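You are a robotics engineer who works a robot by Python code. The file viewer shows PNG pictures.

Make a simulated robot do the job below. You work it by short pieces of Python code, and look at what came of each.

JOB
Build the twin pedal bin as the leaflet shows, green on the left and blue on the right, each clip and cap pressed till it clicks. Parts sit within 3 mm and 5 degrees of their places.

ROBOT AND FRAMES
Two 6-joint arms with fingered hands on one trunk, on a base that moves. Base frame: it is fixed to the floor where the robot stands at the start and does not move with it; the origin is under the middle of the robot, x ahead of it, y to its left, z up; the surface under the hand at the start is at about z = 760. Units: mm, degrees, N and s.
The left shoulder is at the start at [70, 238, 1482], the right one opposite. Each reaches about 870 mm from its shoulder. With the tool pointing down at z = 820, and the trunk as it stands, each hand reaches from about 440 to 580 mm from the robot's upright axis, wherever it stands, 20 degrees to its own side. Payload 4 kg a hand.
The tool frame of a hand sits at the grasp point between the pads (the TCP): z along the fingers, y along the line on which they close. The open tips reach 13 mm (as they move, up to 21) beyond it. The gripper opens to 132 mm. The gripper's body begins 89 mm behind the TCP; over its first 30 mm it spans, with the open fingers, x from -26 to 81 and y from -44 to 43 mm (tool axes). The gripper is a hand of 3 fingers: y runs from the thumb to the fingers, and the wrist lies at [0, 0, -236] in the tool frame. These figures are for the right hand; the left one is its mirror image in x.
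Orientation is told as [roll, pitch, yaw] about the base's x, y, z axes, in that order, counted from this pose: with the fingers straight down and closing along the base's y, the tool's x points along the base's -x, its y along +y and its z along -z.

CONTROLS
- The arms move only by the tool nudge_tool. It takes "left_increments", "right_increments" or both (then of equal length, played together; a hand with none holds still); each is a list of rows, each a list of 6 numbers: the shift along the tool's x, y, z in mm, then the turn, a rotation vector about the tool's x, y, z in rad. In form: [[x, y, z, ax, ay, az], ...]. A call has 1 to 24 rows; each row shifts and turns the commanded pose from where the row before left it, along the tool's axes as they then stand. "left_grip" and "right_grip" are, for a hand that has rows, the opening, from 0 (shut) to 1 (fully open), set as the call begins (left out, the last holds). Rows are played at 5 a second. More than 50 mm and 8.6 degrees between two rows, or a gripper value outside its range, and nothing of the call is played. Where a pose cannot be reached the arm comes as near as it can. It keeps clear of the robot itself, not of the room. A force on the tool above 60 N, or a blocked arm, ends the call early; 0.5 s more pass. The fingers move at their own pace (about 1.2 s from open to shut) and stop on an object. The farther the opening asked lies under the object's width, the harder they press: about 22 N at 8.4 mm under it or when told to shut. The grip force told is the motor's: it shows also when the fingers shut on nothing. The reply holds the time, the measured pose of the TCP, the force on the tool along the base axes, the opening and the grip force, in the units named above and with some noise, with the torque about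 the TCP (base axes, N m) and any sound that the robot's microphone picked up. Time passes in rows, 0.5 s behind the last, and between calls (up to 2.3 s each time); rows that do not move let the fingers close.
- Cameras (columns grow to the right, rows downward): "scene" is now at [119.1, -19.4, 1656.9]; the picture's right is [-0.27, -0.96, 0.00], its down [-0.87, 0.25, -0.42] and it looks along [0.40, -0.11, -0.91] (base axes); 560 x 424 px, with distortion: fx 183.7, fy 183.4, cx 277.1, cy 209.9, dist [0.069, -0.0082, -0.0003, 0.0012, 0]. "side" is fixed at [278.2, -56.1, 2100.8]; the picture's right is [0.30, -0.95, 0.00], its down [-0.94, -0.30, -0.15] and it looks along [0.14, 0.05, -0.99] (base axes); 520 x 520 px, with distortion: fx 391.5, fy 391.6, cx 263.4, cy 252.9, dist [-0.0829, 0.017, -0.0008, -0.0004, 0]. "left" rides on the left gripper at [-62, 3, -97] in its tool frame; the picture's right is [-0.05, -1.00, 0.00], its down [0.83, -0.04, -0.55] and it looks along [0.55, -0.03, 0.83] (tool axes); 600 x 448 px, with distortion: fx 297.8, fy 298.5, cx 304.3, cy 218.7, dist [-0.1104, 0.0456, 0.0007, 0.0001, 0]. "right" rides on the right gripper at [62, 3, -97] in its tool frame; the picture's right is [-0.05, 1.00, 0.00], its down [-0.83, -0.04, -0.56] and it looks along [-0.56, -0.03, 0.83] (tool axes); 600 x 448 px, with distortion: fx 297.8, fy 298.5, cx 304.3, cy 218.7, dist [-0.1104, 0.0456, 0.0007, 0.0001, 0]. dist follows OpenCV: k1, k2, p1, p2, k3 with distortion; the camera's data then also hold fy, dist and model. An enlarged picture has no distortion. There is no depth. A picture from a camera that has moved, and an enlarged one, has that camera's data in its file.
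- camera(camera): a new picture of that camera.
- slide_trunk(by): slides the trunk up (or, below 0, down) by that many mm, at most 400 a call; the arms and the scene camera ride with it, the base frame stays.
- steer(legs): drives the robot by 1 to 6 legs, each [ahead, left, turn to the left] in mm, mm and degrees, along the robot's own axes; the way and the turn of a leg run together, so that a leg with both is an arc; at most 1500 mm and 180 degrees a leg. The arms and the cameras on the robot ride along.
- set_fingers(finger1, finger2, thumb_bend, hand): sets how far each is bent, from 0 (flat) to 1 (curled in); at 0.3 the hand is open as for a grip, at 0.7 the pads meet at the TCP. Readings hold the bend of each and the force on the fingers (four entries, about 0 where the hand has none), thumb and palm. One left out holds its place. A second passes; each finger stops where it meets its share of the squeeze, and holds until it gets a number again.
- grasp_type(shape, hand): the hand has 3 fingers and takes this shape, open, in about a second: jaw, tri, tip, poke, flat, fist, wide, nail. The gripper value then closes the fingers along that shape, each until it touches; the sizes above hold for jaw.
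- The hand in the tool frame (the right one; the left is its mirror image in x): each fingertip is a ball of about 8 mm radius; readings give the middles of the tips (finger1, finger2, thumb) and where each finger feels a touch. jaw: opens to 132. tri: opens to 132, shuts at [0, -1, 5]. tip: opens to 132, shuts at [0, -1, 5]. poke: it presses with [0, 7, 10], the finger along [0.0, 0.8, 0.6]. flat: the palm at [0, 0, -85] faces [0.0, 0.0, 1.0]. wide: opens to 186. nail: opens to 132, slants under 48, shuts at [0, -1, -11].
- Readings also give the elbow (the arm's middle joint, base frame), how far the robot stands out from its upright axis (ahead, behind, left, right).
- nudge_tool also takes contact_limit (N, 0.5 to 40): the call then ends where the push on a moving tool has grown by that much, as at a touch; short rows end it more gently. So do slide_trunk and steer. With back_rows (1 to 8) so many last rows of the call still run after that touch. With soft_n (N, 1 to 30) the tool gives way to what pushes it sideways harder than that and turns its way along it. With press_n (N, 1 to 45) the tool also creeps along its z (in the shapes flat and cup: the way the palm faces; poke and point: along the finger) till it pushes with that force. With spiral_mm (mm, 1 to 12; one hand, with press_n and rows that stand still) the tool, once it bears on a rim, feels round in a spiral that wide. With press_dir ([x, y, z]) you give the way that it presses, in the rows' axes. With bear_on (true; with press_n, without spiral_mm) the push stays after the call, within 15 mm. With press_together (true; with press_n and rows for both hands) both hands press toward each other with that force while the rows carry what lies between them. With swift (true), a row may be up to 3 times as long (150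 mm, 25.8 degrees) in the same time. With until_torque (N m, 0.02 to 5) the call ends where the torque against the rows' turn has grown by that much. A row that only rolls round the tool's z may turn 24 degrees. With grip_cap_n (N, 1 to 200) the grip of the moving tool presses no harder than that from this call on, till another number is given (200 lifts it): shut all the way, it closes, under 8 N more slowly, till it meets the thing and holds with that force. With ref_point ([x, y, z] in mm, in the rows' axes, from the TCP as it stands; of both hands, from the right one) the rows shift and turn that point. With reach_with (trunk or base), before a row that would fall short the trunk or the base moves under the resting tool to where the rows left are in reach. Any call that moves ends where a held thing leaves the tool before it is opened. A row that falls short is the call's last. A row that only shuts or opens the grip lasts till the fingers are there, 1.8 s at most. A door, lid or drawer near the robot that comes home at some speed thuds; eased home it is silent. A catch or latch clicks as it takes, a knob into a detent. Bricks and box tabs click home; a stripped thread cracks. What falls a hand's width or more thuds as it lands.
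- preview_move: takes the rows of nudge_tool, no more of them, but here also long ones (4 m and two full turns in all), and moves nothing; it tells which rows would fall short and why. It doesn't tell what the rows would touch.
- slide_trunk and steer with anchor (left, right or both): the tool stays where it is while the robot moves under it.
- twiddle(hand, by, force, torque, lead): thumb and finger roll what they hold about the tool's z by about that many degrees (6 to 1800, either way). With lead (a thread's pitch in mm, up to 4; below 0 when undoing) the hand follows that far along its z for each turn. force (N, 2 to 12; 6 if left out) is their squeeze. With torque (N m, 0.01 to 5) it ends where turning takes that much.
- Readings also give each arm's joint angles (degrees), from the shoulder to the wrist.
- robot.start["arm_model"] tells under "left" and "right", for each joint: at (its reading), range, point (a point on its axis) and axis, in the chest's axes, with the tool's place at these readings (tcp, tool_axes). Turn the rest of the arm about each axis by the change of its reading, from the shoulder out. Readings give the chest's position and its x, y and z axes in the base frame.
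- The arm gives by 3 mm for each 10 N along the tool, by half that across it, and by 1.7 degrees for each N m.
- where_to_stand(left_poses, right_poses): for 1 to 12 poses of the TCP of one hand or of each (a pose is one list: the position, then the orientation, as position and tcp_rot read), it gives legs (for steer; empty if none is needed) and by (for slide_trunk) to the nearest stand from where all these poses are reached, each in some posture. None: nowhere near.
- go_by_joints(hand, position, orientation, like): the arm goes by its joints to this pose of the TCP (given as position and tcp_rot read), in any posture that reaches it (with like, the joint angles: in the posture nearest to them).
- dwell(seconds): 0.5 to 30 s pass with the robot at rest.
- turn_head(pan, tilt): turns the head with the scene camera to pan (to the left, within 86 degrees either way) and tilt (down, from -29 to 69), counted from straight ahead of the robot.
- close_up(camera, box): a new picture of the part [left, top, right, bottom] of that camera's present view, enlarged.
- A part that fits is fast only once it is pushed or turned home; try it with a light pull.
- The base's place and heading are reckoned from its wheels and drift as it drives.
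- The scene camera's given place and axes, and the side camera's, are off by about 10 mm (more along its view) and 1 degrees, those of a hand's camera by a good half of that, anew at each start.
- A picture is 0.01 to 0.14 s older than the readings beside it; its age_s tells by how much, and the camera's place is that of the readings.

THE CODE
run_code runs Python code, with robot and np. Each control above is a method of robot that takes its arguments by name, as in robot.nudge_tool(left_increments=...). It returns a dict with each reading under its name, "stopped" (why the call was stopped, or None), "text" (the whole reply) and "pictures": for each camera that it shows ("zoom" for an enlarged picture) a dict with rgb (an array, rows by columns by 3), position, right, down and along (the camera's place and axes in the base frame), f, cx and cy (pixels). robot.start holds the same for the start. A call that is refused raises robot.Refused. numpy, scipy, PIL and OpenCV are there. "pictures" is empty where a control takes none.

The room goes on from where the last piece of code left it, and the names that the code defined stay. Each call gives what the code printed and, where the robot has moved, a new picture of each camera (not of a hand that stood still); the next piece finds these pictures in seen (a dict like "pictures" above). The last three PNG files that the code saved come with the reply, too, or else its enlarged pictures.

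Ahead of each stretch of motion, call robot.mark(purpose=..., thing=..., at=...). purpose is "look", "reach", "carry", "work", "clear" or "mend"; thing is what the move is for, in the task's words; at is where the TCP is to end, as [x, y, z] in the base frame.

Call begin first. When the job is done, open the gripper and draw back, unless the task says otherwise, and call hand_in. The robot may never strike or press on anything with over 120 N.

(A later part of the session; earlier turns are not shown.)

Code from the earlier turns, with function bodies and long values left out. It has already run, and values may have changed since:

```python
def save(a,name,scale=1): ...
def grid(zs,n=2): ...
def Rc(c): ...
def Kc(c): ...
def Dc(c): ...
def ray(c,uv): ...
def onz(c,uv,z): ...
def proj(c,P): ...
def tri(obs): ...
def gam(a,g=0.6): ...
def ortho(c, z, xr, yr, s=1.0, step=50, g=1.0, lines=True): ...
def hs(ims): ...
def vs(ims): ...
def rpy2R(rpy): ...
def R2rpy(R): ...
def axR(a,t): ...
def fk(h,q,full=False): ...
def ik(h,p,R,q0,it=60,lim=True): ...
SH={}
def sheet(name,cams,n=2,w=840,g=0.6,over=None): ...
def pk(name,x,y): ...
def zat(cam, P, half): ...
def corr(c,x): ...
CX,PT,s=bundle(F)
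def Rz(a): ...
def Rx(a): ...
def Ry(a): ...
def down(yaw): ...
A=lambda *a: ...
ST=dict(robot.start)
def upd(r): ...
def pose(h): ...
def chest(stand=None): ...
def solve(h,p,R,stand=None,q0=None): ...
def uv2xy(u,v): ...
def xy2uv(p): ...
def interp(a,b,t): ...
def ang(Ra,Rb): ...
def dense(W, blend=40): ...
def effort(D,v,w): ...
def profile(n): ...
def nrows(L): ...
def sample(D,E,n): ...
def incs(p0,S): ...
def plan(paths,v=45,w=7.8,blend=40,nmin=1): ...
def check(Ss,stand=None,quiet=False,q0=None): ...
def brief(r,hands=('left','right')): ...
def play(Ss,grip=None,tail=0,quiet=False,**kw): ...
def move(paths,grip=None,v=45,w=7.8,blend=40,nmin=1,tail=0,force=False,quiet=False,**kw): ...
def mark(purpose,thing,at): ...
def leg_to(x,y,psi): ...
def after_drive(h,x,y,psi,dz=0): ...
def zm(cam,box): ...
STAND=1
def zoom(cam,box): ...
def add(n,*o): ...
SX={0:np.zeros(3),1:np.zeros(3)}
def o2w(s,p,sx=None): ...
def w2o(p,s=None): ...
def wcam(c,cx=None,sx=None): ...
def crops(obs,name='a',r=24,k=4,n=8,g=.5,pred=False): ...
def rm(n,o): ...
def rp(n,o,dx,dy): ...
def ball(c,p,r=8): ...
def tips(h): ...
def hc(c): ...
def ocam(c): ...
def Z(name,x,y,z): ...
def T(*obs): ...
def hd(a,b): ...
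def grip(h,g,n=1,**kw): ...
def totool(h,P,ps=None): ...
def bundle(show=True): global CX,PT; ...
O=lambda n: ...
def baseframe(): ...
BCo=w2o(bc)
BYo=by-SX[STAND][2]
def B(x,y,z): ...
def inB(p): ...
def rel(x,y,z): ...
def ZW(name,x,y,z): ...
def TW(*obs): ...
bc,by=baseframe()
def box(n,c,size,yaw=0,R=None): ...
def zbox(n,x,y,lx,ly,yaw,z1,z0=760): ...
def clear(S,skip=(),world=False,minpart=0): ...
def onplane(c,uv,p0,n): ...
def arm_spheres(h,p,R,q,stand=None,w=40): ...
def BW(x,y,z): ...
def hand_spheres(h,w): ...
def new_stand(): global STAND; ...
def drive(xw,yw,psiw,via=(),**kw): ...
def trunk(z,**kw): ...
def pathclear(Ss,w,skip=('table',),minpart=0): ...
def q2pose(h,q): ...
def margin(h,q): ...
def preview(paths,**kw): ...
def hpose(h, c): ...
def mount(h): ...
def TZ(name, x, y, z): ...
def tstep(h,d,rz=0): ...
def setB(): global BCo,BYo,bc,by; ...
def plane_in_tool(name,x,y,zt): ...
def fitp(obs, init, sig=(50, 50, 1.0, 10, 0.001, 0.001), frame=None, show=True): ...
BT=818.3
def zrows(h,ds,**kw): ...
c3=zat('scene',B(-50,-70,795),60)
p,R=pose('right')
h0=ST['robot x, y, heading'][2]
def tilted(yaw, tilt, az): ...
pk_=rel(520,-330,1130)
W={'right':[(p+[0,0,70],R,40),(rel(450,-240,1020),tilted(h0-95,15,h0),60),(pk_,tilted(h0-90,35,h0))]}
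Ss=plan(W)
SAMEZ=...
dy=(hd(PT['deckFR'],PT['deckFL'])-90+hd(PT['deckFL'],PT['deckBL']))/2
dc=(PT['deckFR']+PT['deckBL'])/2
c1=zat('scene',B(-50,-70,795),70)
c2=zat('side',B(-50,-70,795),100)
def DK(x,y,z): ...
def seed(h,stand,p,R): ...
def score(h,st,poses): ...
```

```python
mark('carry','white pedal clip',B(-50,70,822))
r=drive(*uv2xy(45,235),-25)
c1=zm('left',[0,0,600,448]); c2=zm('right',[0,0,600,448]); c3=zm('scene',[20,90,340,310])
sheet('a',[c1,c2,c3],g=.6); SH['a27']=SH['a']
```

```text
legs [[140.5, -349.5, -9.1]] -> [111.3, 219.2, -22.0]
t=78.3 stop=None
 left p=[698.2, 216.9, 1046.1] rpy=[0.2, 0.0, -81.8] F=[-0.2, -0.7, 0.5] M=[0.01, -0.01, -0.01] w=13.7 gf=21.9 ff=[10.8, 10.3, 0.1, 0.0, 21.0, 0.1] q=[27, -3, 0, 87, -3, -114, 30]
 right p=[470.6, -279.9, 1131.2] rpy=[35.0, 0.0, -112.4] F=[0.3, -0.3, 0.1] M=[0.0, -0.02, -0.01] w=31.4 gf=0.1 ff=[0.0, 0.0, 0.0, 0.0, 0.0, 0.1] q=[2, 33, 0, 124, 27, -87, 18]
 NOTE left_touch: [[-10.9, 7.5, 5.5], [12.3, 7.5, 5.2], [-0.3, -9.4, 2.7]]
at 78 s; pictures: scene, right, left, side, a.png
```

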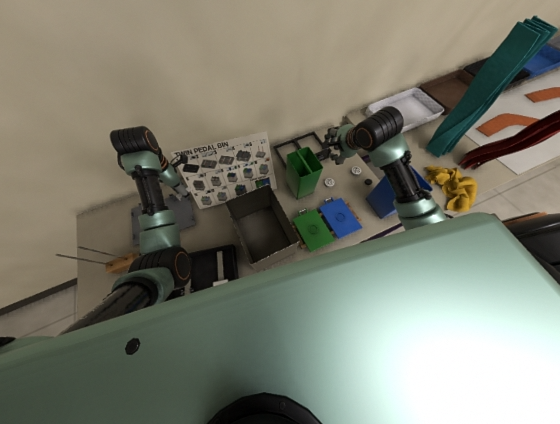

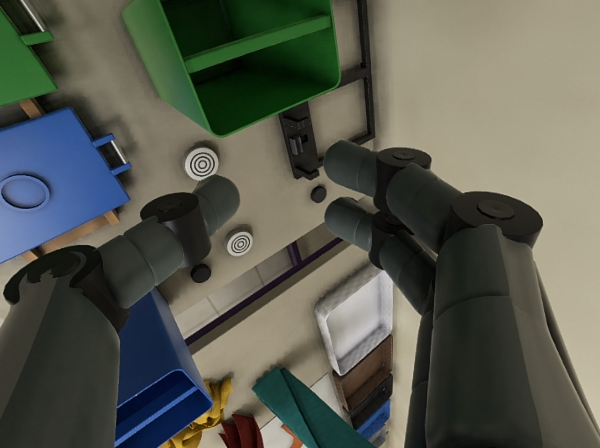

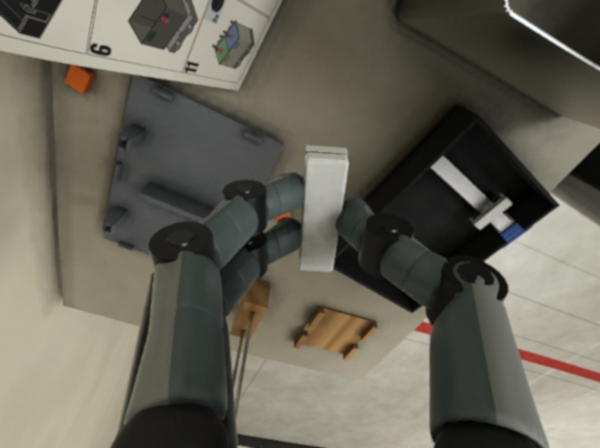

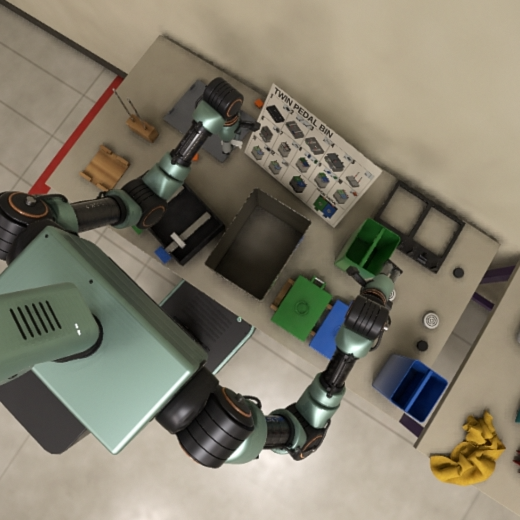

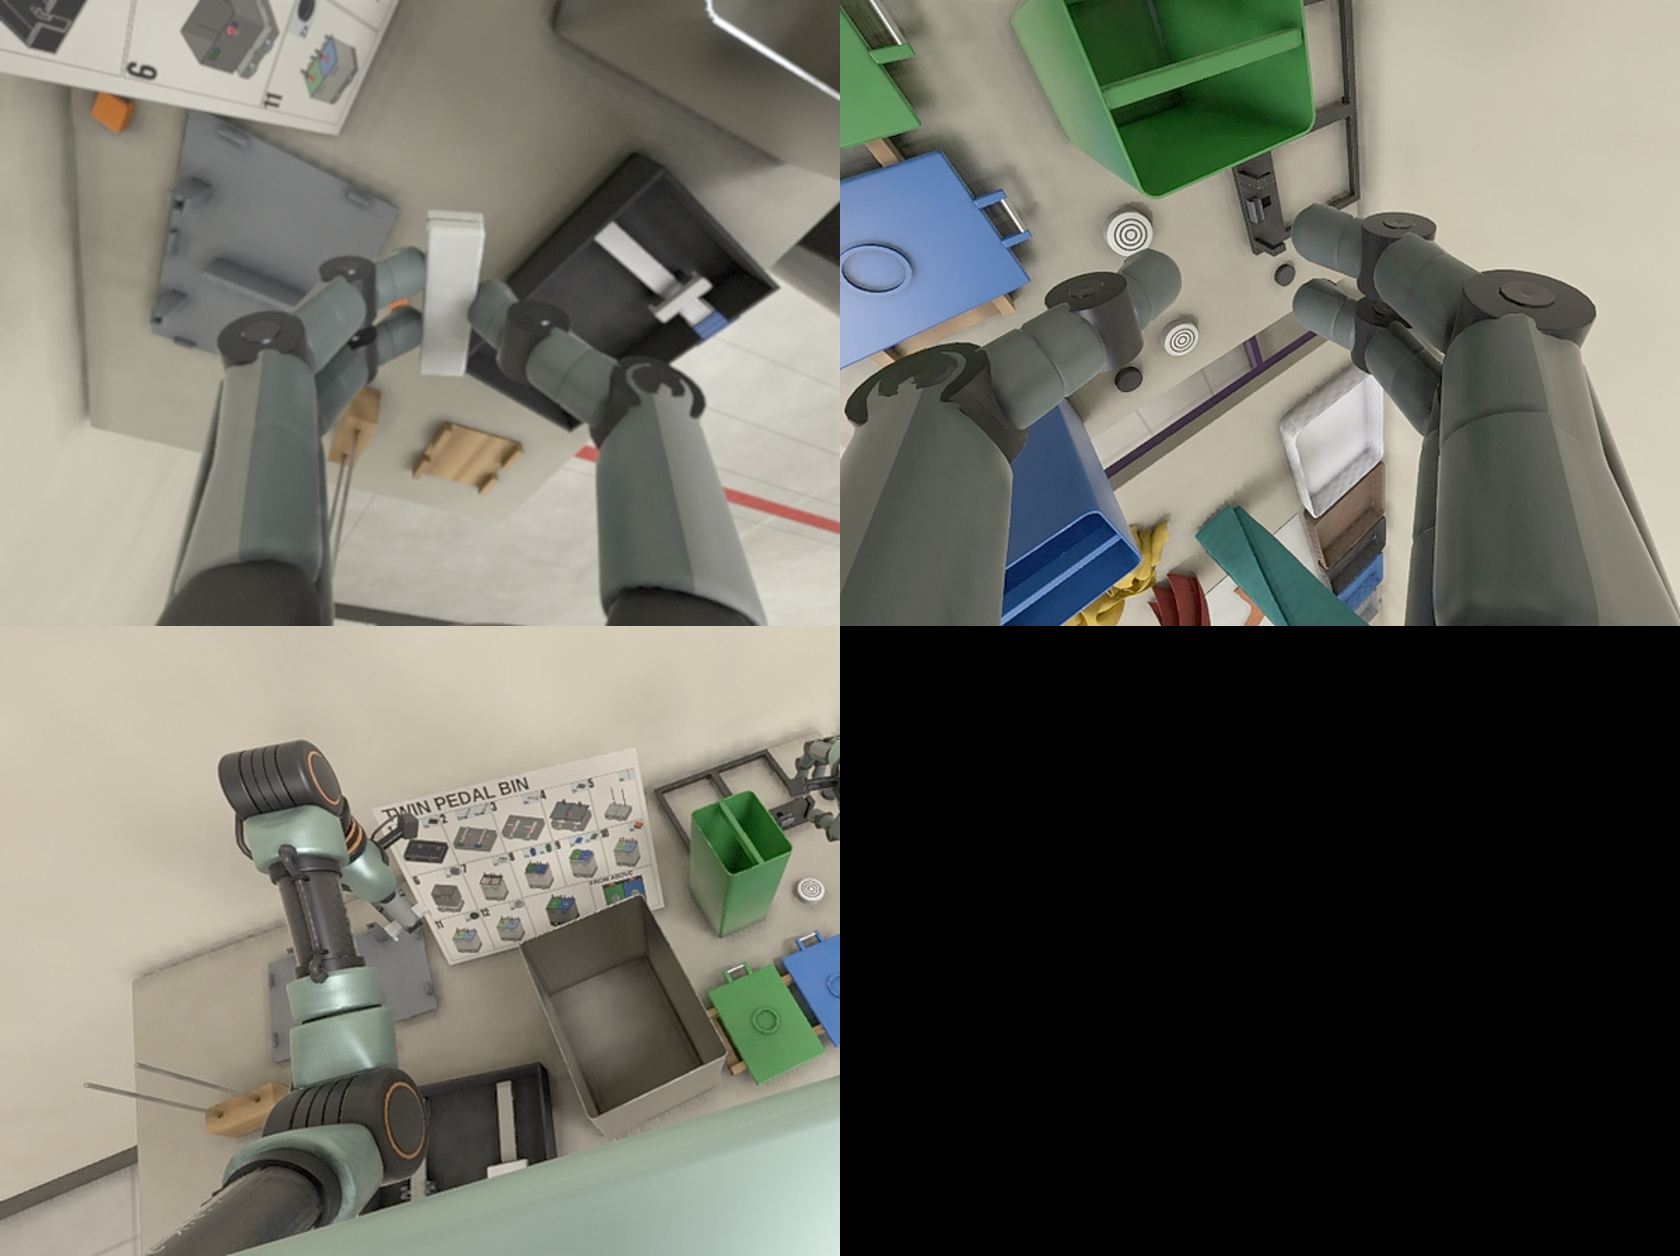

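```python
for n,*o in (('baseBR',664,166),('baseFR',780,286),('baseFL',571,432),('deckFR',398,209),('deckBL',152,326),('leafBL',338,134),('cap1',1131,235),('cap2',1182,340),('bring',877,267),('blidBR',1030,280),('filt1',1284,275),('filt2',1128,380),('frFarR',1361,200),('cap1',811,888),('gring',766,1021),('leafTR',636,748),('leafBL',450,965),('rodL',86,1085),('rodR',136,1065),('baseBR',541,1062),('deckFR',438,1011),('frFarL',653,788)): add(n,('a27',*o))
bundle(); setB(); print(BCo,BYo)
Rl=down(BYo-90)
W={'left':[(B(20,50,940),down(BYo-80),60),(B(-46,70,865),Rl,30),(B(-48.5,70.5,820),Rl)]}
Ss=preview(W,v=38); pathclear(Ss,14,skip=('table','bin'))
if check(Ss,quiet=True):
    mark('carry','white pedal clip',W['left'][-1][0])
    r=play(Ss)
    c1=zm('left',[200,80,440,320]); c2=zm('left',[0,0,600,448]); c3=zat('scene',B(-50,70,800),80); c4=zat('side',B(-50,70,800),110)
    sheet('a',[c1,c2,c3,c4],g=.55); SH['a28']=SH['a']
```

```text
side [-3.28 -4.79  4.93 -0.58 -0.42 -0.78] +- [1.79 2.33 1.87 0.1  0.07 0.08]
scene [ 5.83 -6.29 -2.77  0.06 -0.59  0.17] +- [1.11 1.67 1.7  0.09 0.07 0.07]
left [ -5.5   -3.33 -13.57  -0.05   0.28   0.37] +- [0.51 1.16 1.45 0.09 0.07 0.07]
right [7.47 4.49 9.29 0.34 0.28 0.26] +- [0.55 1.11 1.52 0.12 0.1  0.09]
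stand 4 [-1.   -5.83 -2.33] rms 0.78 pose noise max [0.45 0.24 0.52 0.06 0.08 0.09]
 outlier ('baseBR', ('a0', 1606, 379)) [ 1.24 -4.63]
 outlier ('leafb', ('a18', 516, 129)) [2.99 0.6 ]
 outlier ('deckBL', ('a27', 152, 326)) [-0.61  3.06]
 outlier ('frNearR', ('b18', 326, 1155)) [1.69 4.18]
 outlier ('wc1a', ('b18', 1236, 1183)) [ 4.16 -0.66]
 outlier ('bring', ('a2', 1239, 953)) [1.23 3.64]
[478.52 359.15 819.32] -26.09166250950507
left rows 13 margins [1, 1, 1, 3, 5, 8, 12, 18, 25, 30, 34, 32, 31] dq 7 q [-29.  21.   0. 102.  19. -73.   0.]
every row is in reach
left clearance [('shell', (132, 0, 0)), ('leaf', (184, 1, 0)), ('rodR', (208, 2, 6)), ('block', (209, 1, 12))]
t=81.3 stop=None
 left p=[467.1, 446.2, 820.6] rpy=[-0.3, -0.3, -116.2] F=[-0.1, 0.2, 0.9] M=[0.0, -0.02, 0.01] w=13.7 gf=21.9 ff=[10.1, 10.0, 0.0, 0.0, 20.2, 0.0] q=[-29, 21, 0, 102, 20, -73, 0]
 NOTE left_touch: [[-10.7, 7.2, 5.6], [12.3, 6.9, 5.7], [0.0, -9.6, 4.2]] | left joints allow a turn about the tool's z of: [170.0, -170.0]
at 81 s; pictures: scene, left, side, a.png
```

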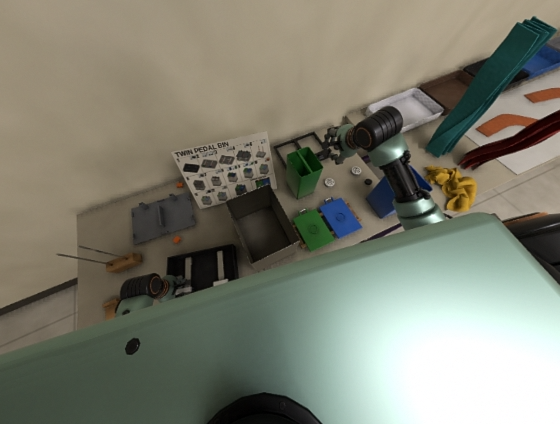

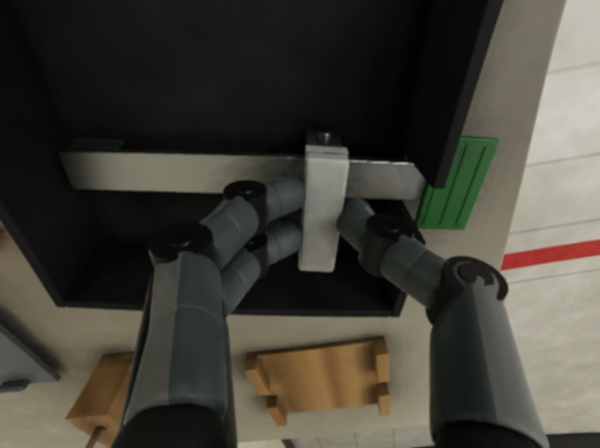

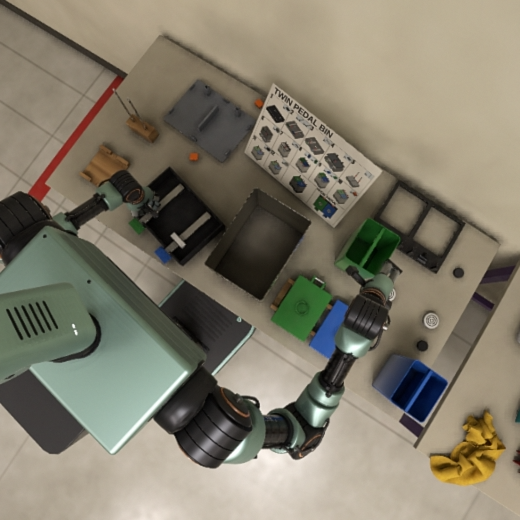

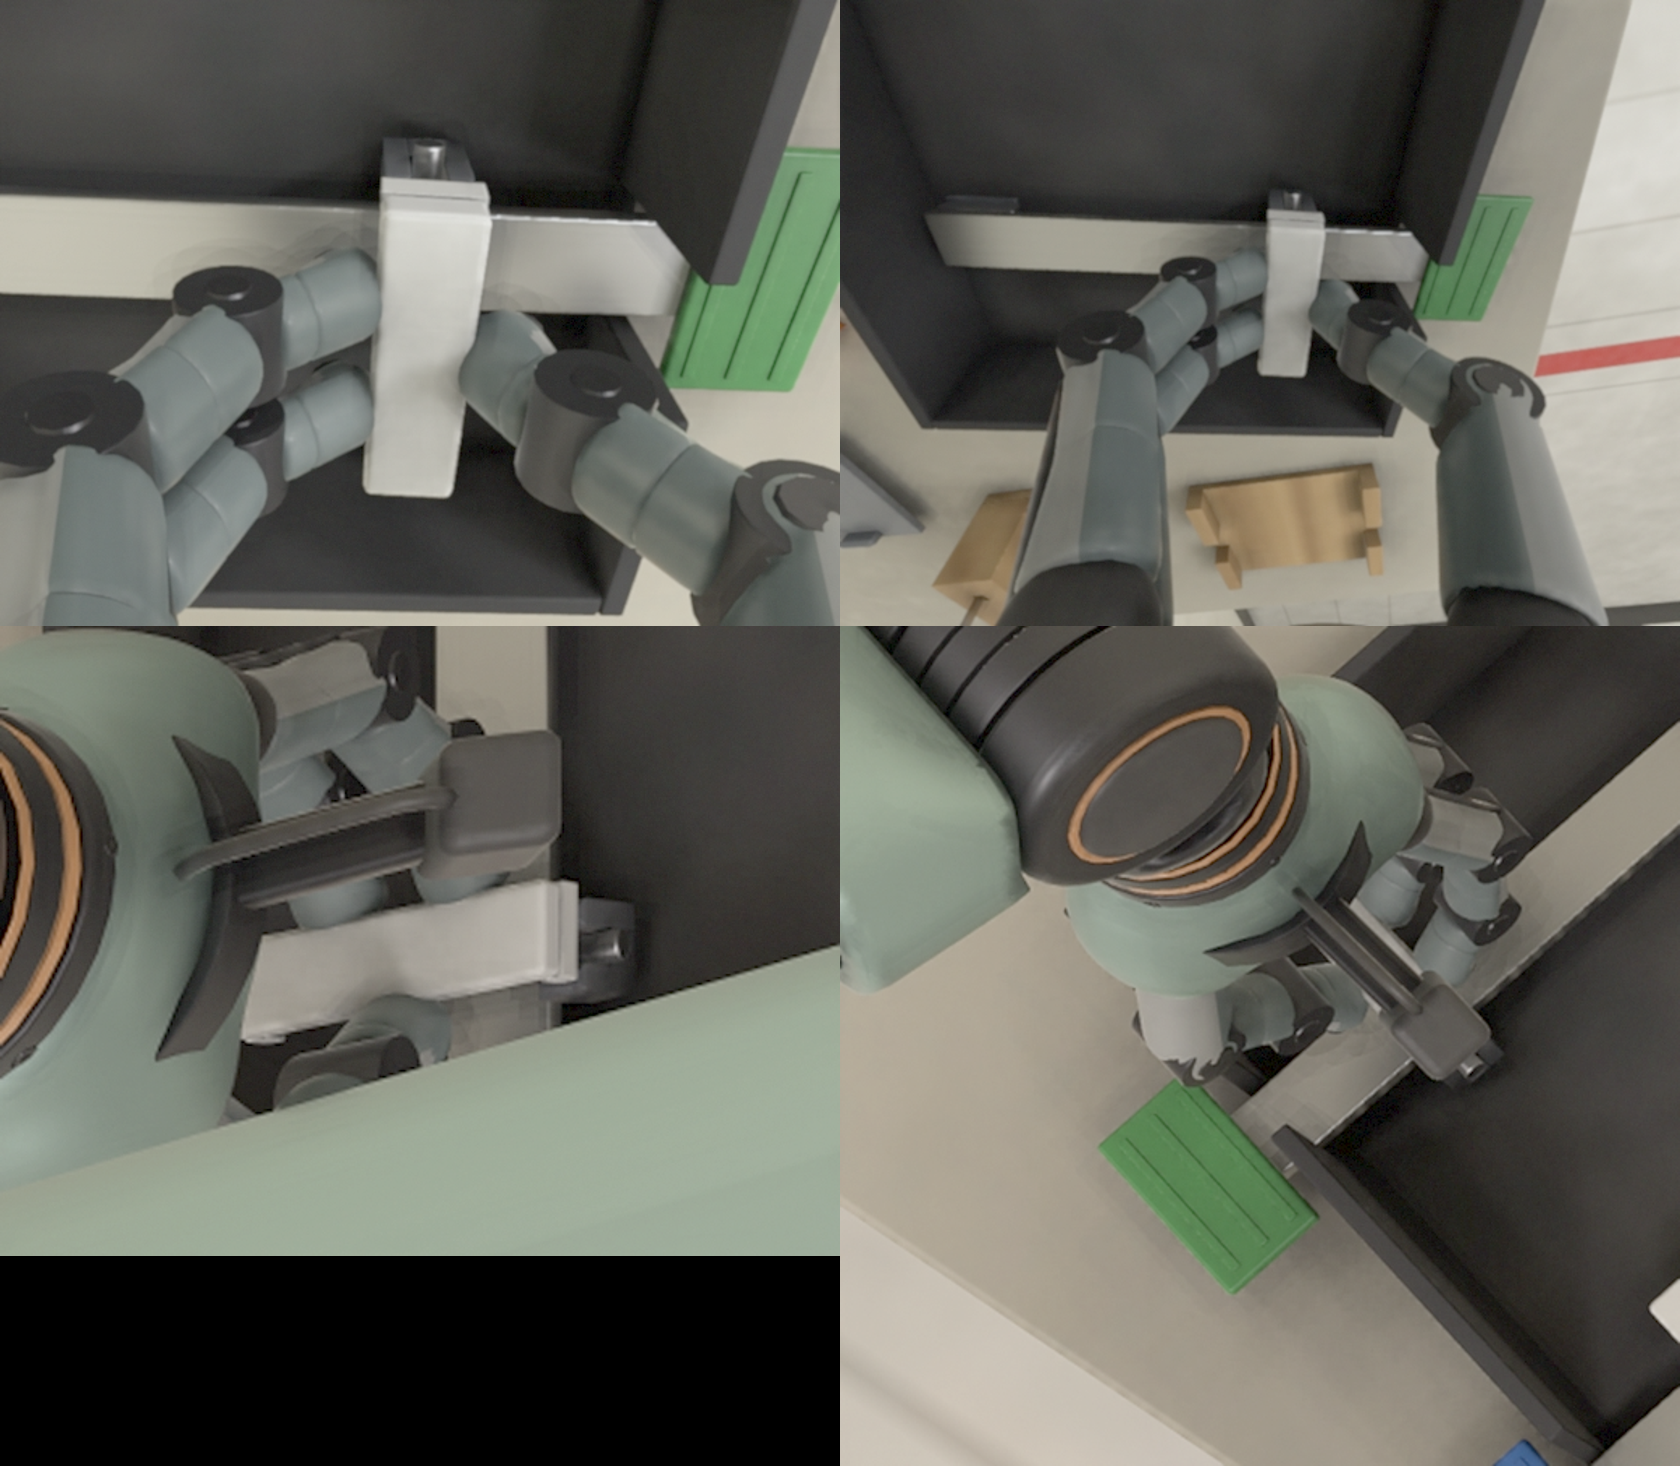

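```python
x=fitp([((-98.6,139,0),('a28',622,615)),((98.6,139,0),('a28',921,428)),((-98.6,55.8,0),('a28',739,285)),((-50,45.8,-34.3),('a28',430,146))],(BCo[0],BCo[1],BT,BYo,0,0),sig=(50,50,3,10,1e-3,1e-3))
print(inB(x[:3]),x[3]-BYo)
print('axle end',inB(Z('a28',430,146,784)),'fork foot',inB(Z('a28',384,139,768)),inB(Z('a28',460,141,768)),'lever edges',[inB(Z('a28',*q,788)) for q in ((20,197),(20,295),(620,221),(620,314))])
c=pk('a28',100,100)[0]; hp,hR=hpose('left',c); print('tcp',inB(hp),inB(pose('left')[0]),R2rpy(hR))
for zt in (-1,1):
    P=np.array([plane_in_tool('a28',*q,zt) for q in ((379,215),(490,220),(452,499),(364,493))]); CT=P.mean(0); print(CT,np.linalg.norm(P[0]+P[1]-P[2]-P[3])/2)
    print('clip',inB(hp+hR@CT),[inB(hp+hR@q) for q in P])
print(inB(T(('a28',430,146),('a28',622,942),('a28',1477,1074))[0]),T(('a28',379,215),('a28',540,882)),inB(T(('a28',379,215),('a28',540,882))[0]),inB(T(('a28',452,499),('a28',244,1042))[0]))
```

```text
fit [475.35 359.74 819.83 -26.12  -0.    -0.  ] res mm [[-0.0, 0.1], [0.0, 0.0], [-0.2, -0.1], [0.2, -0.1]]
[ -3.1   -0.87 819.83] -0.02835616109600636
axle end [-53.05  45.54 784.  ] fork foot [-44.66  49.38 768.  ] [-60.95  49.1  768.  ] lever edges [array([ 26.03,  57.69, 788.  ]), array([ 30.64,  79.4 , 788.  ]), array([-91.93,  57.69, 788.  ]), array([-96.77,  78.87, 788.  ])]
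tcp [-48.96  73.18 820.8 ] [-48.54  73.16 820.6 ] [  -0.32   -0.3  -116.15]
[ 0.04 -2.03 -1.  ] 57.19807537900365
clip [-50.98  73.22 821.81] [array([-42.6 ,  44.6 , 821.91]), array([-59.35,  44.65, 822.01]), array([-59.52, 102.26, 821.71]), array([-42.45, 101.38, 821.62])]
[ 1.41 -2.24  1.  ] 58.27998635295535
clip [-51.21  74.58 819.81] [array([-42.66,  45.42, 819.91]), array([-59.74,  45.47, 820.  ]), array([-59.91, 104.17, 819.7 ]), array([-42.52, 103.27, 819.61])]
[-50.95  41.35 793.7 ] (array([457.91, 412.89, 834.54]), [0.21645666732875296, 0.21645666732875127]) [-42.15  39.21 834.54] [-57.98  94.45 829.88]
at 81 s; pictures: none, as the robot has not moved
```

```python
p,R=pose('left'); Rt=down(R2rpy(R)[2])
d=Rz(BYo)@A(-2.0,-3.6,0)
mark('carry','white pedal clip',p+d+[0,0,-19])
r=move({'left':[(p+d+[0,0,-6],Rt,3),(p+d+[0,0,-23],Rt)]},v=3.5,contact_limit=5)
print(inB(pose('left')[0]))
c1=zm('left',[200,80,440,320]); c3=zat('scene',B(-50,70,795),70)
sheet('a',[c1,c3],g=.55); SH['a29']=SH['a']
```

```text
t=83.7 stop=stopped in row 9 (left hand): the force on the tool changed by as much as was asked; the commanded pose now lies on the row's line, as far along as the tool got
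 left p=[465.8, 443.0, 799.9] rpy=[0.4, 0.2, -116.1] F=[1.8, 0.3, -1.4] M=[-0.06, -0.02, 0.01] w=13.5 gf=22.1 ff=[11.1, 10.6, 0.1, 0.0, 20.9, 0.0] q=[-28, 19, 0, 98, 18, -70, -1]
 NOTE left_touch: [[-10.8, 7.8, 5.0], [12.4, 7.0, 4.3], [-0.4, -9.8, 3.5]] | left joints allow a turn about the tool's z of: [170.0, -170.0] | heard: snap | stopped in row 9 (left hand): the force on the tool changed by as much as was asked; the commanded pose now lies on the row's line, as far along as the tool got
[-48.3   69.71 799.9 ]
at 84 s; pictures: scene, left, side, a.png
```

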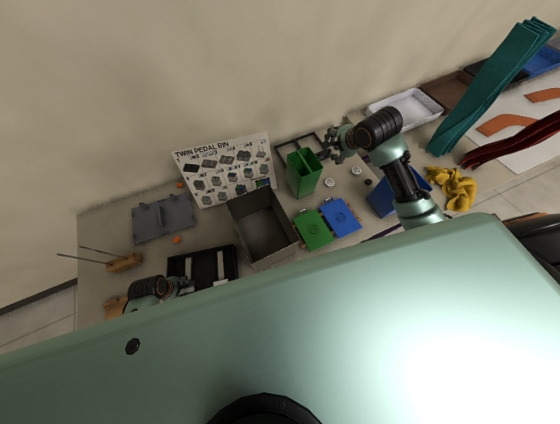

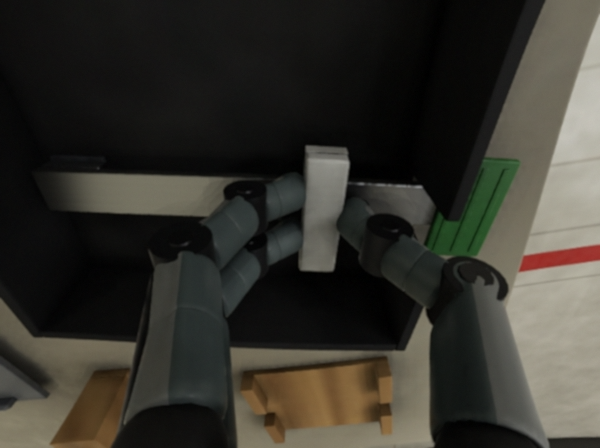

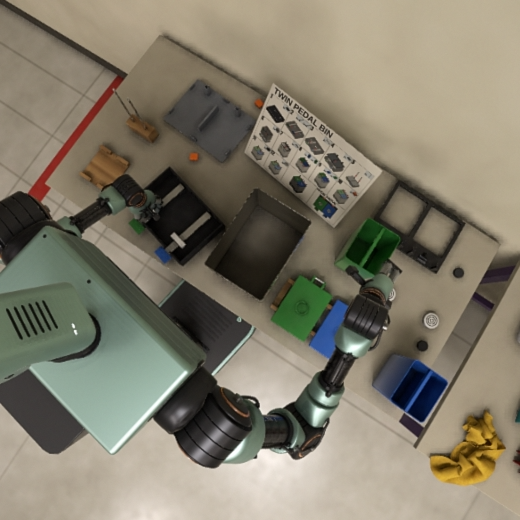

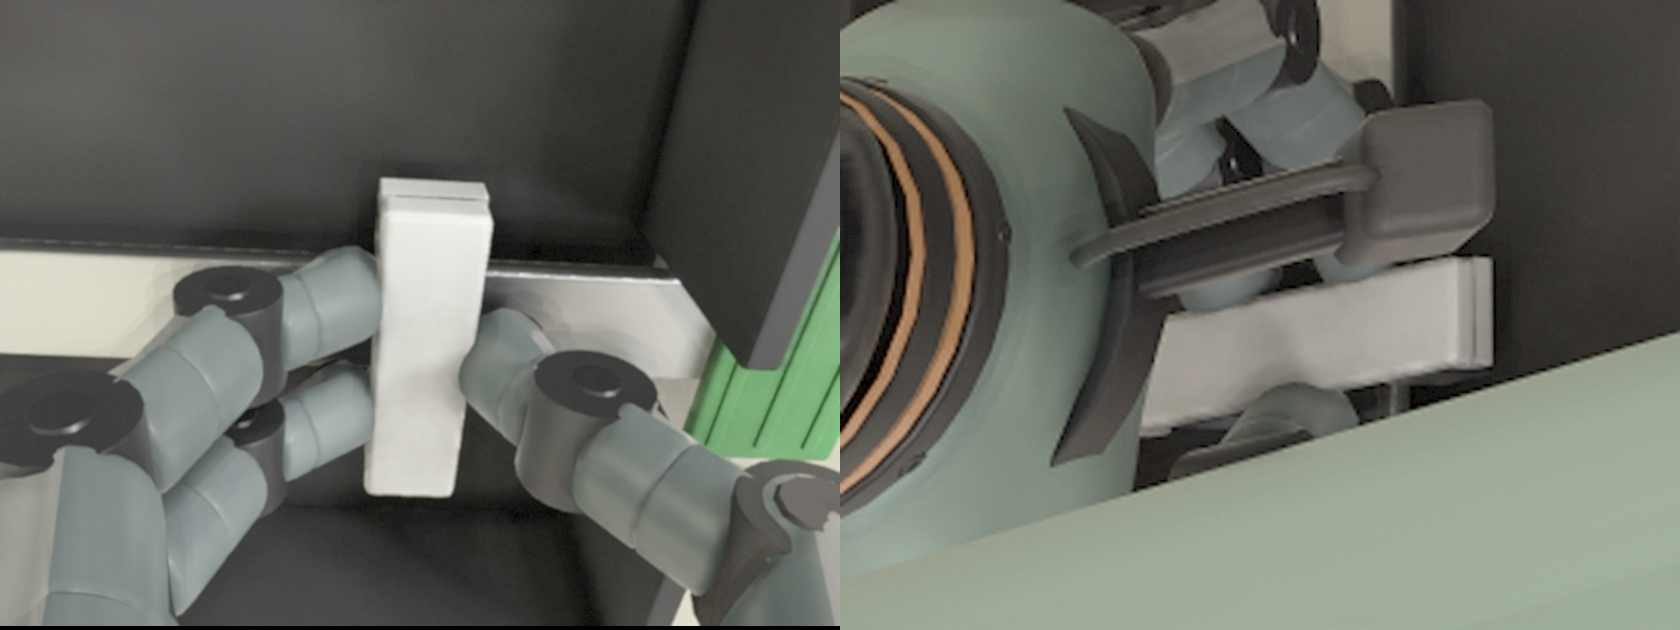

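```python
mark('work','white pedal clip',pose('left')[0])
zrows('left',[-1.8,-1.7,0,0,0])
r=zrows('left',[2,1.5,1.0,0,0,0])
st=None
for z in (1454,1400,1380,1360):
    x0,y0,h0=ST['robot x, y, heading']; st=(x0,y0,h0,z); dyo=dy-SX[STAND][2]
    print(z,[np.round(score('left',st,[(w2o(DK(3,0,797)),tilted(dyo,t,dyo)),(w2o(DK(3,0,880)),tilted(dyo,t,dyo)),(B(3,0,900),tilted(BYo,t,BYo)),(B(3,0,846),tilted(BYo,t,BYo))])).tolist() for t in (15,20,25,30)])
```

```text
left z 800.1 F [1.1, 2.3, 6.8] w 13.6 ['left_mean force: [1.22, 2.35, 7.2]']
left z 801.6 F [2.6, 2.2, -2.9] w 13.5 ['left_mean force: [2.36, 1.44, -2.98]']
1454 [[-99.0, 8.0, 20.0, 18.0], [-99.0, 20.0, 21.0, 18.0], [-99.0, 27.0, 21.0, 18.0], [-99.0, 31.0, 21.0, 18.0]]
1400 [[-99.0, 30.0, 12.0, 20.0], [-2.0, 33.0, 12.0, 21.0], [13.0, 33.0, 12.0, 21.0], [20.0, 33.0, 12.0, 21.0]]
1380 [[-3.0, 34.0, 9.0, 19.0], [15.0, 34.0, 8.0, 18.0], [23.0, 34.0, 8.0, 18.0], [28.0, 34.0, 8.0, 19.0]]
1360 [[14.0, 35.0, 6.0, 15.0], [24.0, 35.0, 5.0, 14.0], [31.0, 35.0, 4.0, 14.0], [31.0, 35.0, 5.0, 15.0]]
at 86 s; pictures: scene, side
```

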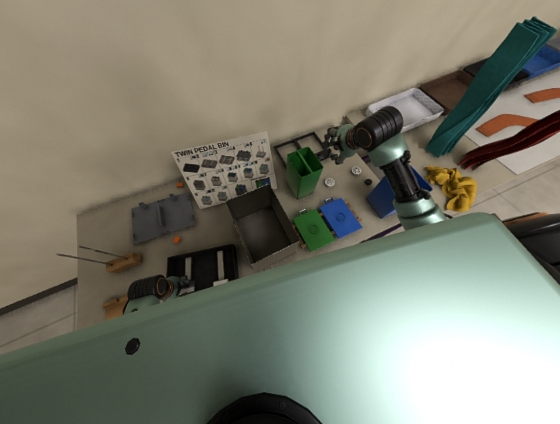

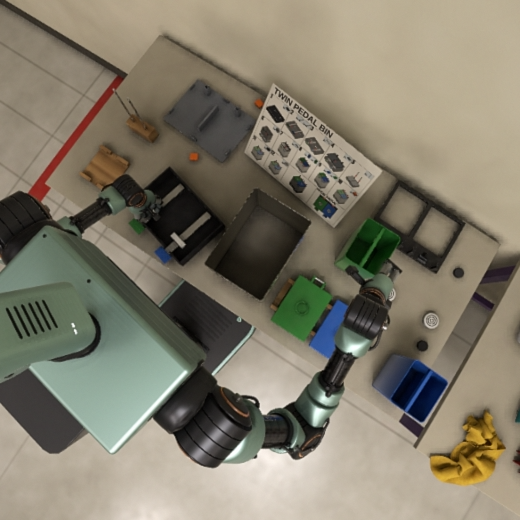

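```python
BFIT=x.copy()
p,R=pose('left'); dyo=dy-SX[STAND][2]
Rd=tilted(dyo,20,dyo); hov=w2o(DK(-2,0,925))
W={'left':[(p+[0,0,75],R,40),(w2o(DK(-130,0,925)),tilted(dyo-25,12,dyo),60),(hov,Rd)]}
Ss=preview(W); pathclear(Ss,34,skip=('table','bin'))
mark('clear','white pedal clip',p+[0,0,75])
grip('left',0.24)
mark('reach','deck',hov-[0,0,78])
r=play(plan(W),grip={'left':0.28})
r=trunk(1376); brief(r)
c1=zm('left',[0,0,600,448]); c2=zm('left',[200,130,440,370]); c3=zat('scene',B(0,0,800),200); c4=zat('side',B(0,0,800),190)
sheet('a',[c1,c2,c3,c4],g=.55); SH['a30']=SH['a']
```

```text
left rows 16 margins [30, 34, 32, 34, 35, 35, 35, 35, 35, 35, 36, 36, 34, 33, 33, 33] dq 9 q [ 30.  20.   0.  52.  20. -64.  82.]
every row is in reach
left clearance [('rodR', (80, 1, 9)), ('block', (119, 0, 9)), ('rodL', (134, 1, 10)), ('leaf', (154, 1, 15))]
t=87.2 stop=None
 left p=[464.4, 442.2, 801.8] rpy=[0.2, 0.3, -116.2] F=[-0.2, -0.3, 0.6] M=[0.0, 0.01, 0.02] w=31.7 gf=0.1 ff=[0.0, 0.0, 0.0, 0.1, 0.1, 0.1] q=[-28, 19, 0, 98, 18, -70, -1]
 NOTE left_mean force: [1.14, 0.7, -0.82] | right_mean force: [-0.1, -0.2, 0.25] | left joints allow a turn about the tool's z of: [170.0, -170.0]
  tips [[-11.8, 22.8, 4.6], [12.5, 23.4, 5.4], [0.2, -24.8, 4.9]] bend [0.61, 0.61, 0.6]
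t=90.9 stop=None
 left p=[853.7, 392.3, 925.2] rpy=[0.0, -19.9, -17.2] F=[0.5, 0.9, -0.4] M=[-0.01, -0.02, -0.01] w=37.3 gf=0.1 ff=[0.0, 0.1, 0.0, 0.0, 0.1, 0.0] q=[28, 21, 0, 54, 21, -65, 82]
 NOTE left joints allow a turn about the tool's z of: [250.0, -90.0]
chest [115.5, 221.4, 1377.2] None
t=92.4 stop=None
 left p=[851.2, 392.0, 847.1] rpy=[0.1, -20.0, -17.3] F=[-0.5, -0.1, -0.3] M=[-0.01, 0.0, 0.0] w=37.3 gf=0.1 ff=[0.0, 0.0, 0.0, 0.0, 0.0, 0.1] q=[28, 21, 0, 55, 21, -65, 82]
 right p=[471.2, -280.1, 1054.7] rpy=[35.0, -0.1, -112.4] F=[0.4, 0.3, 1.1] M=[0.03, 0.0, -0.01] w=31.4 gf=0.0 ff=[0.1, 0.0, 0.0, 0.0, 0.0, 0.1] q=[2, 33, 0, 124, 27, -87, 18]
at 92 s; pictures: scene, right, left, side, a.png
```

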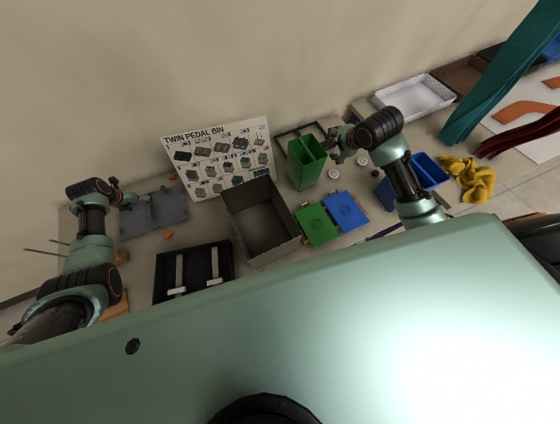

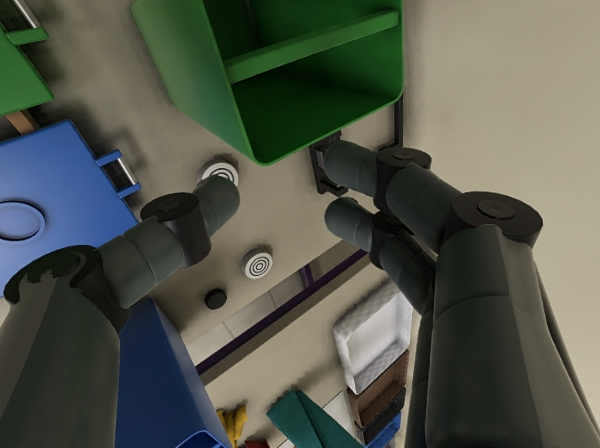

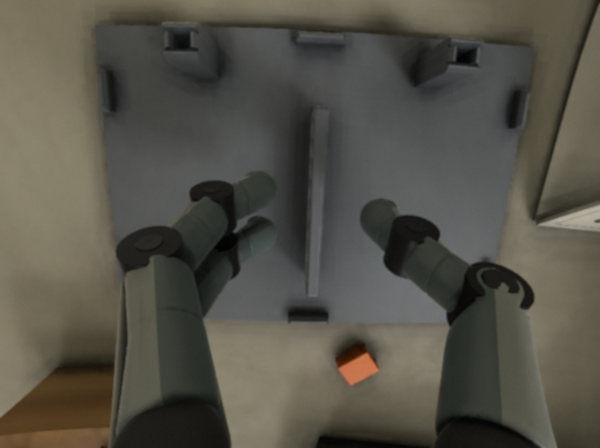

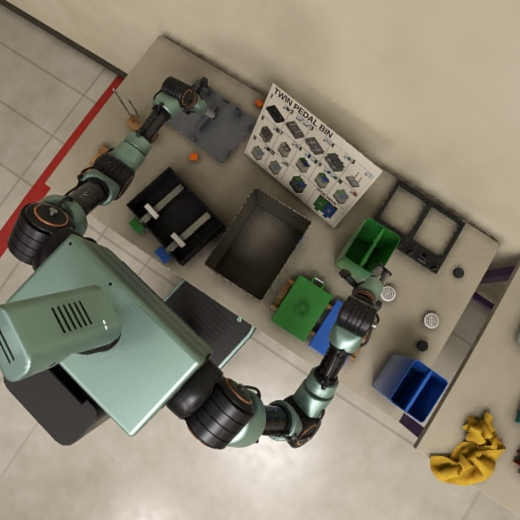

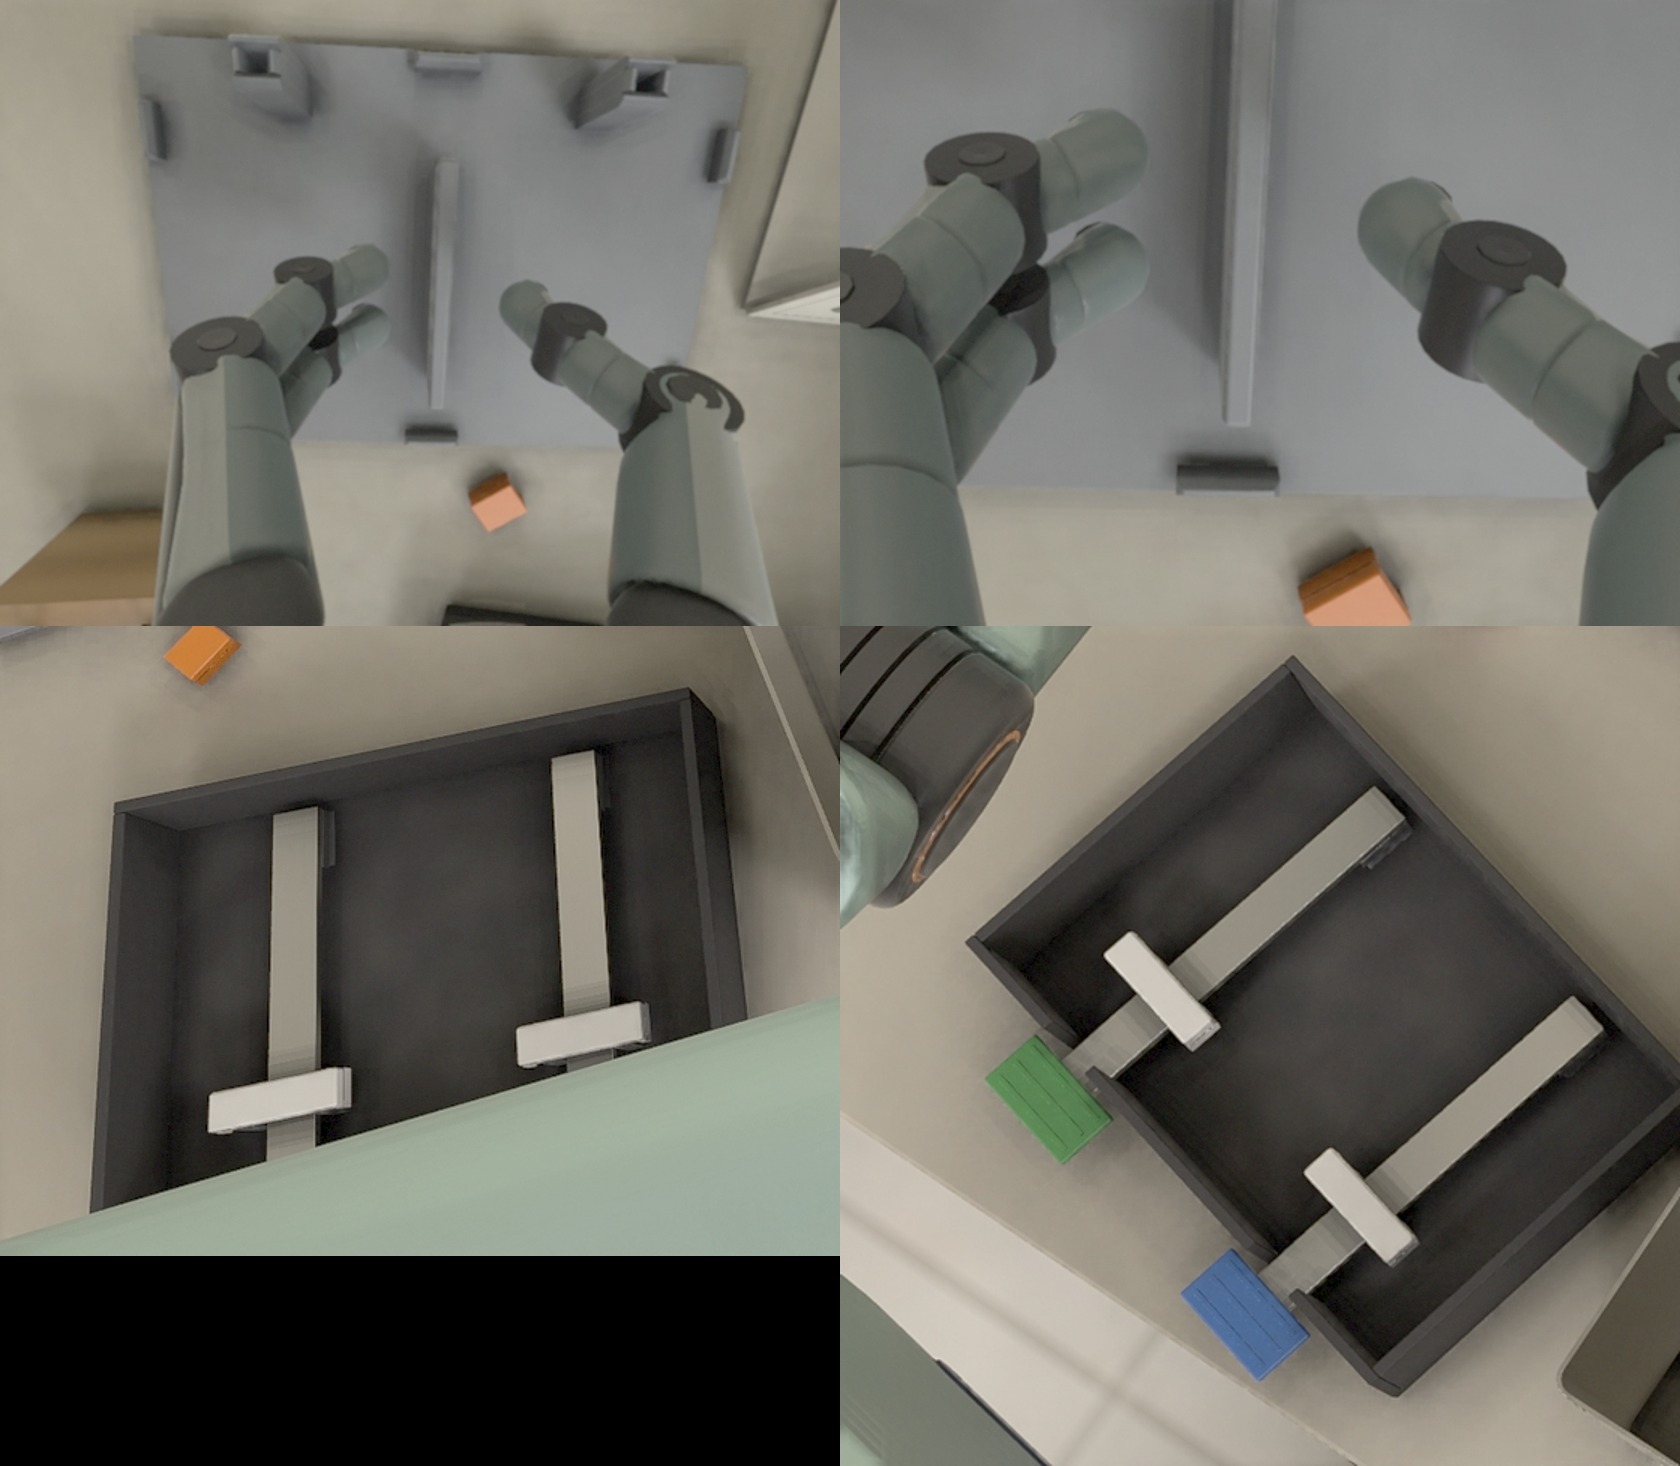

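```python
for n,*o in (('deckBL',135,34),('deckBR',748,66),('guideL',255,57),('guideR',646,79),('ribB',448,163),('ribF',1238,425),('lugB',447,57),('lugF',1228,491),('lugLB',149,128),('lugRB',728,154),('baseBL',114,803),('baseBR',689,688),('baseBL',1294,656),('baseFL',966,943),('baseFR',1370,1381)): add(n,('a30',*o))
add('deckBR',('b22',633,145)); add('baseFL',('a28',622,615)); add('baseBL',('a28',921,428)); SAMEZ.append(('deckBR','deckBL'))
rm('baseBR',('a0',1606,379)); rm('frNearR',('b18',326,1155)); rm('wc1a',('b18',1236,1183))
bundle(); setB(); print(BCo,BYo,BFIT)
cs=[PT['deck'+k] for k in ('FL','FR','BL','BR')]; dc=np.mean(cs,0); dy=(hd(cs[1],cs[0])+hd(cs[3],cs[2]))/2-90; print(dc,dy)
DM={n:Rz(-dy)@(PT[n]-dc) for n in ('deckFL','deckFR','deckBL','deckBR','guideL','guideR','ribB','ribF','lugLF','lugLB','lugRF','lugRB','lugF','lugB')}
for n in DM: print(n,DM[n])
dyo=dy-SX[STAND][2]
x=fitp([(DM[n],('a30',*o)) for n,*o in (('deckBL',135,34),('deckBR',748,66),('guideL',255,57),('guideR',646,79),('ribB',448,163),('ribF',1238,425),('lugF',1228,491))],(*w2o(dc),dyo,0,0),sig=(50,50,3,10,1e-3,1e-3)); print(w2o(dc),dyo)
DFIT=x
```

```text
side [-4.04 -4.01  2.34 -0.54 -0.4  -0.8 ] +- [1.75 2.1  1.43 0.09 0.07 0.07]
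scene [ 5.64 -6.09 -4.91  0.08 -0.59  0.14] +- [1.03 1.52 1.35 0.09 0.07 0.06]
left [ -6.36  -1.99 -14.49  -0.01   0.29   0.4 ] +- [0.45 0.88 1.27 0.09 0.07 0.06]
right [7.46 5.05 7.79 0.3  0.3  0.25] +- [0.55 1.03 1.35 0.11 0.1  0.08]
stand 4 [-0.71 -5.88 -2.32] rms 0.75 pose noise max [0.44 0.33 0.61 0.05 0.07 0.08]
 outlier ('leafb', ('a18', 516, 129)) [3.11 0.54]
 outlier ('deckBL', ('a27', 152, 326)) [-0.28  3.72]
 outlier ('lugB', ('a30', 447, 57)) [0.38 3.23]
 outlier ('bring', ('a2', 1239, 953)) [1.25 3.52]
[477.95 359.8  820.31] -26.028239360080807 [475.35 359.74 819.83 -26.12  -0.    -0.  ]
[861.17 353.12 774.24] -19.391828040701284
deckFL [-99.79 139.87   0.03]
deckFR [ -99.93 -138.59    0.25]
deckBL [ 99.79 139.64  -0.13]
deckBR [  99.93 -140.92   -0.15]
guideL [77.76 70.09 46.3 ]
guideR [ 77.75 -69.31  46.22]
ribB [46.78 -0.05 36.04]
ribF [-60.75  -0.58  36.01]
lugLF [-60.52 133.25   9.43]
lugLB [ 59.02 133.19   9.37]
lugRF [ -60.34 -133.68    9.56]
lugRB [  59.54 -133.3     9.42]
lugF [-95.74  -0.07   9.57]
lugB [92.39  0.63  9.27]
fit [855.68 388.87 774.39 -16.93  -0.    -0.  ] res mm [[0.1, -0.2], [-0.3, 0.1], [-0.2, 0.2], [0.2, -0.5], [0.1, 0.3], [0.3, 0.1], [-0.3, -0.0]]
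[855.6  389.3  774.24] -17.069780150133443
at 92 s; pictures: none, as the robot has not moved
```

```python
Rd=tilted(DFIT[3],20,DFIT[3]); Rz_=Rz(DFIT[3])
GP=DFIT[:3]+Rz_@A(5,-0.2,23)-Rd@A(0,0,4.6); print(GP,pose('left')[0])
mark('reach','deck',GP)
r=move({'left':[(GP,Rd)]},v=16,grip={'left':0.22})
r=grip('left',0)
c1=zm('left',[0,0,600,448]); sheet('b',[c1],w=1200,g=.6); SH['b31']=SH['b']
```

```text
[858.9  387.68 801.71] [851.2 392.  847.1]
t=94.6 stop=None
 left p=[860.0, 387.1, 802.1] rpy=[0.0, -19.9, -16.8] F=[0.6, 0.0, -0.1] M=[-0.02, 0.0, 0.0] w=29.5 gf=0.0 ff=[0.1, 0.0, 0.0, 0.1, 0.1, 0.1] q=[35, 19, 0, 36, 20, -54, 78]
 NOTE left joints allow a turn about the tool's z of: [250.0, -90.0]
t=96.1 stop=None
 left p=[860.1, 389.4, 801.4] rpy=[0.0, -19.9, -16.8] F=[0.7, 0.1, -0.6] M=[-0.01, -0.06, -0.06] w=3.7 gf=22.2 ff=[6.1, 5.5, 0.0, 0.0, 11.1, 0.0] q=[35, 19, 0, 36, 20, -53, 78]
 NOTE left_mean force: [0.2, 0.13, 0.02] | left_touch: [[-11.1, 2.4, 5.0], [12.4, 3.7, 5.2], [-0.6, -4.8, 4.0]] | right_mean force: [0.01, -0.08, 0.04] | left joints allow a turn about the tool's z of: [250.0, -90.0]
  tips [[-12.4, 7.0, 5.7], [11.3, 8.2, 5.2], [-0.3, -12.2, 3.1]] bend [0.7, 0.7, 0.68]
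at 96 s; pictures: scene, left, side, b.png
```

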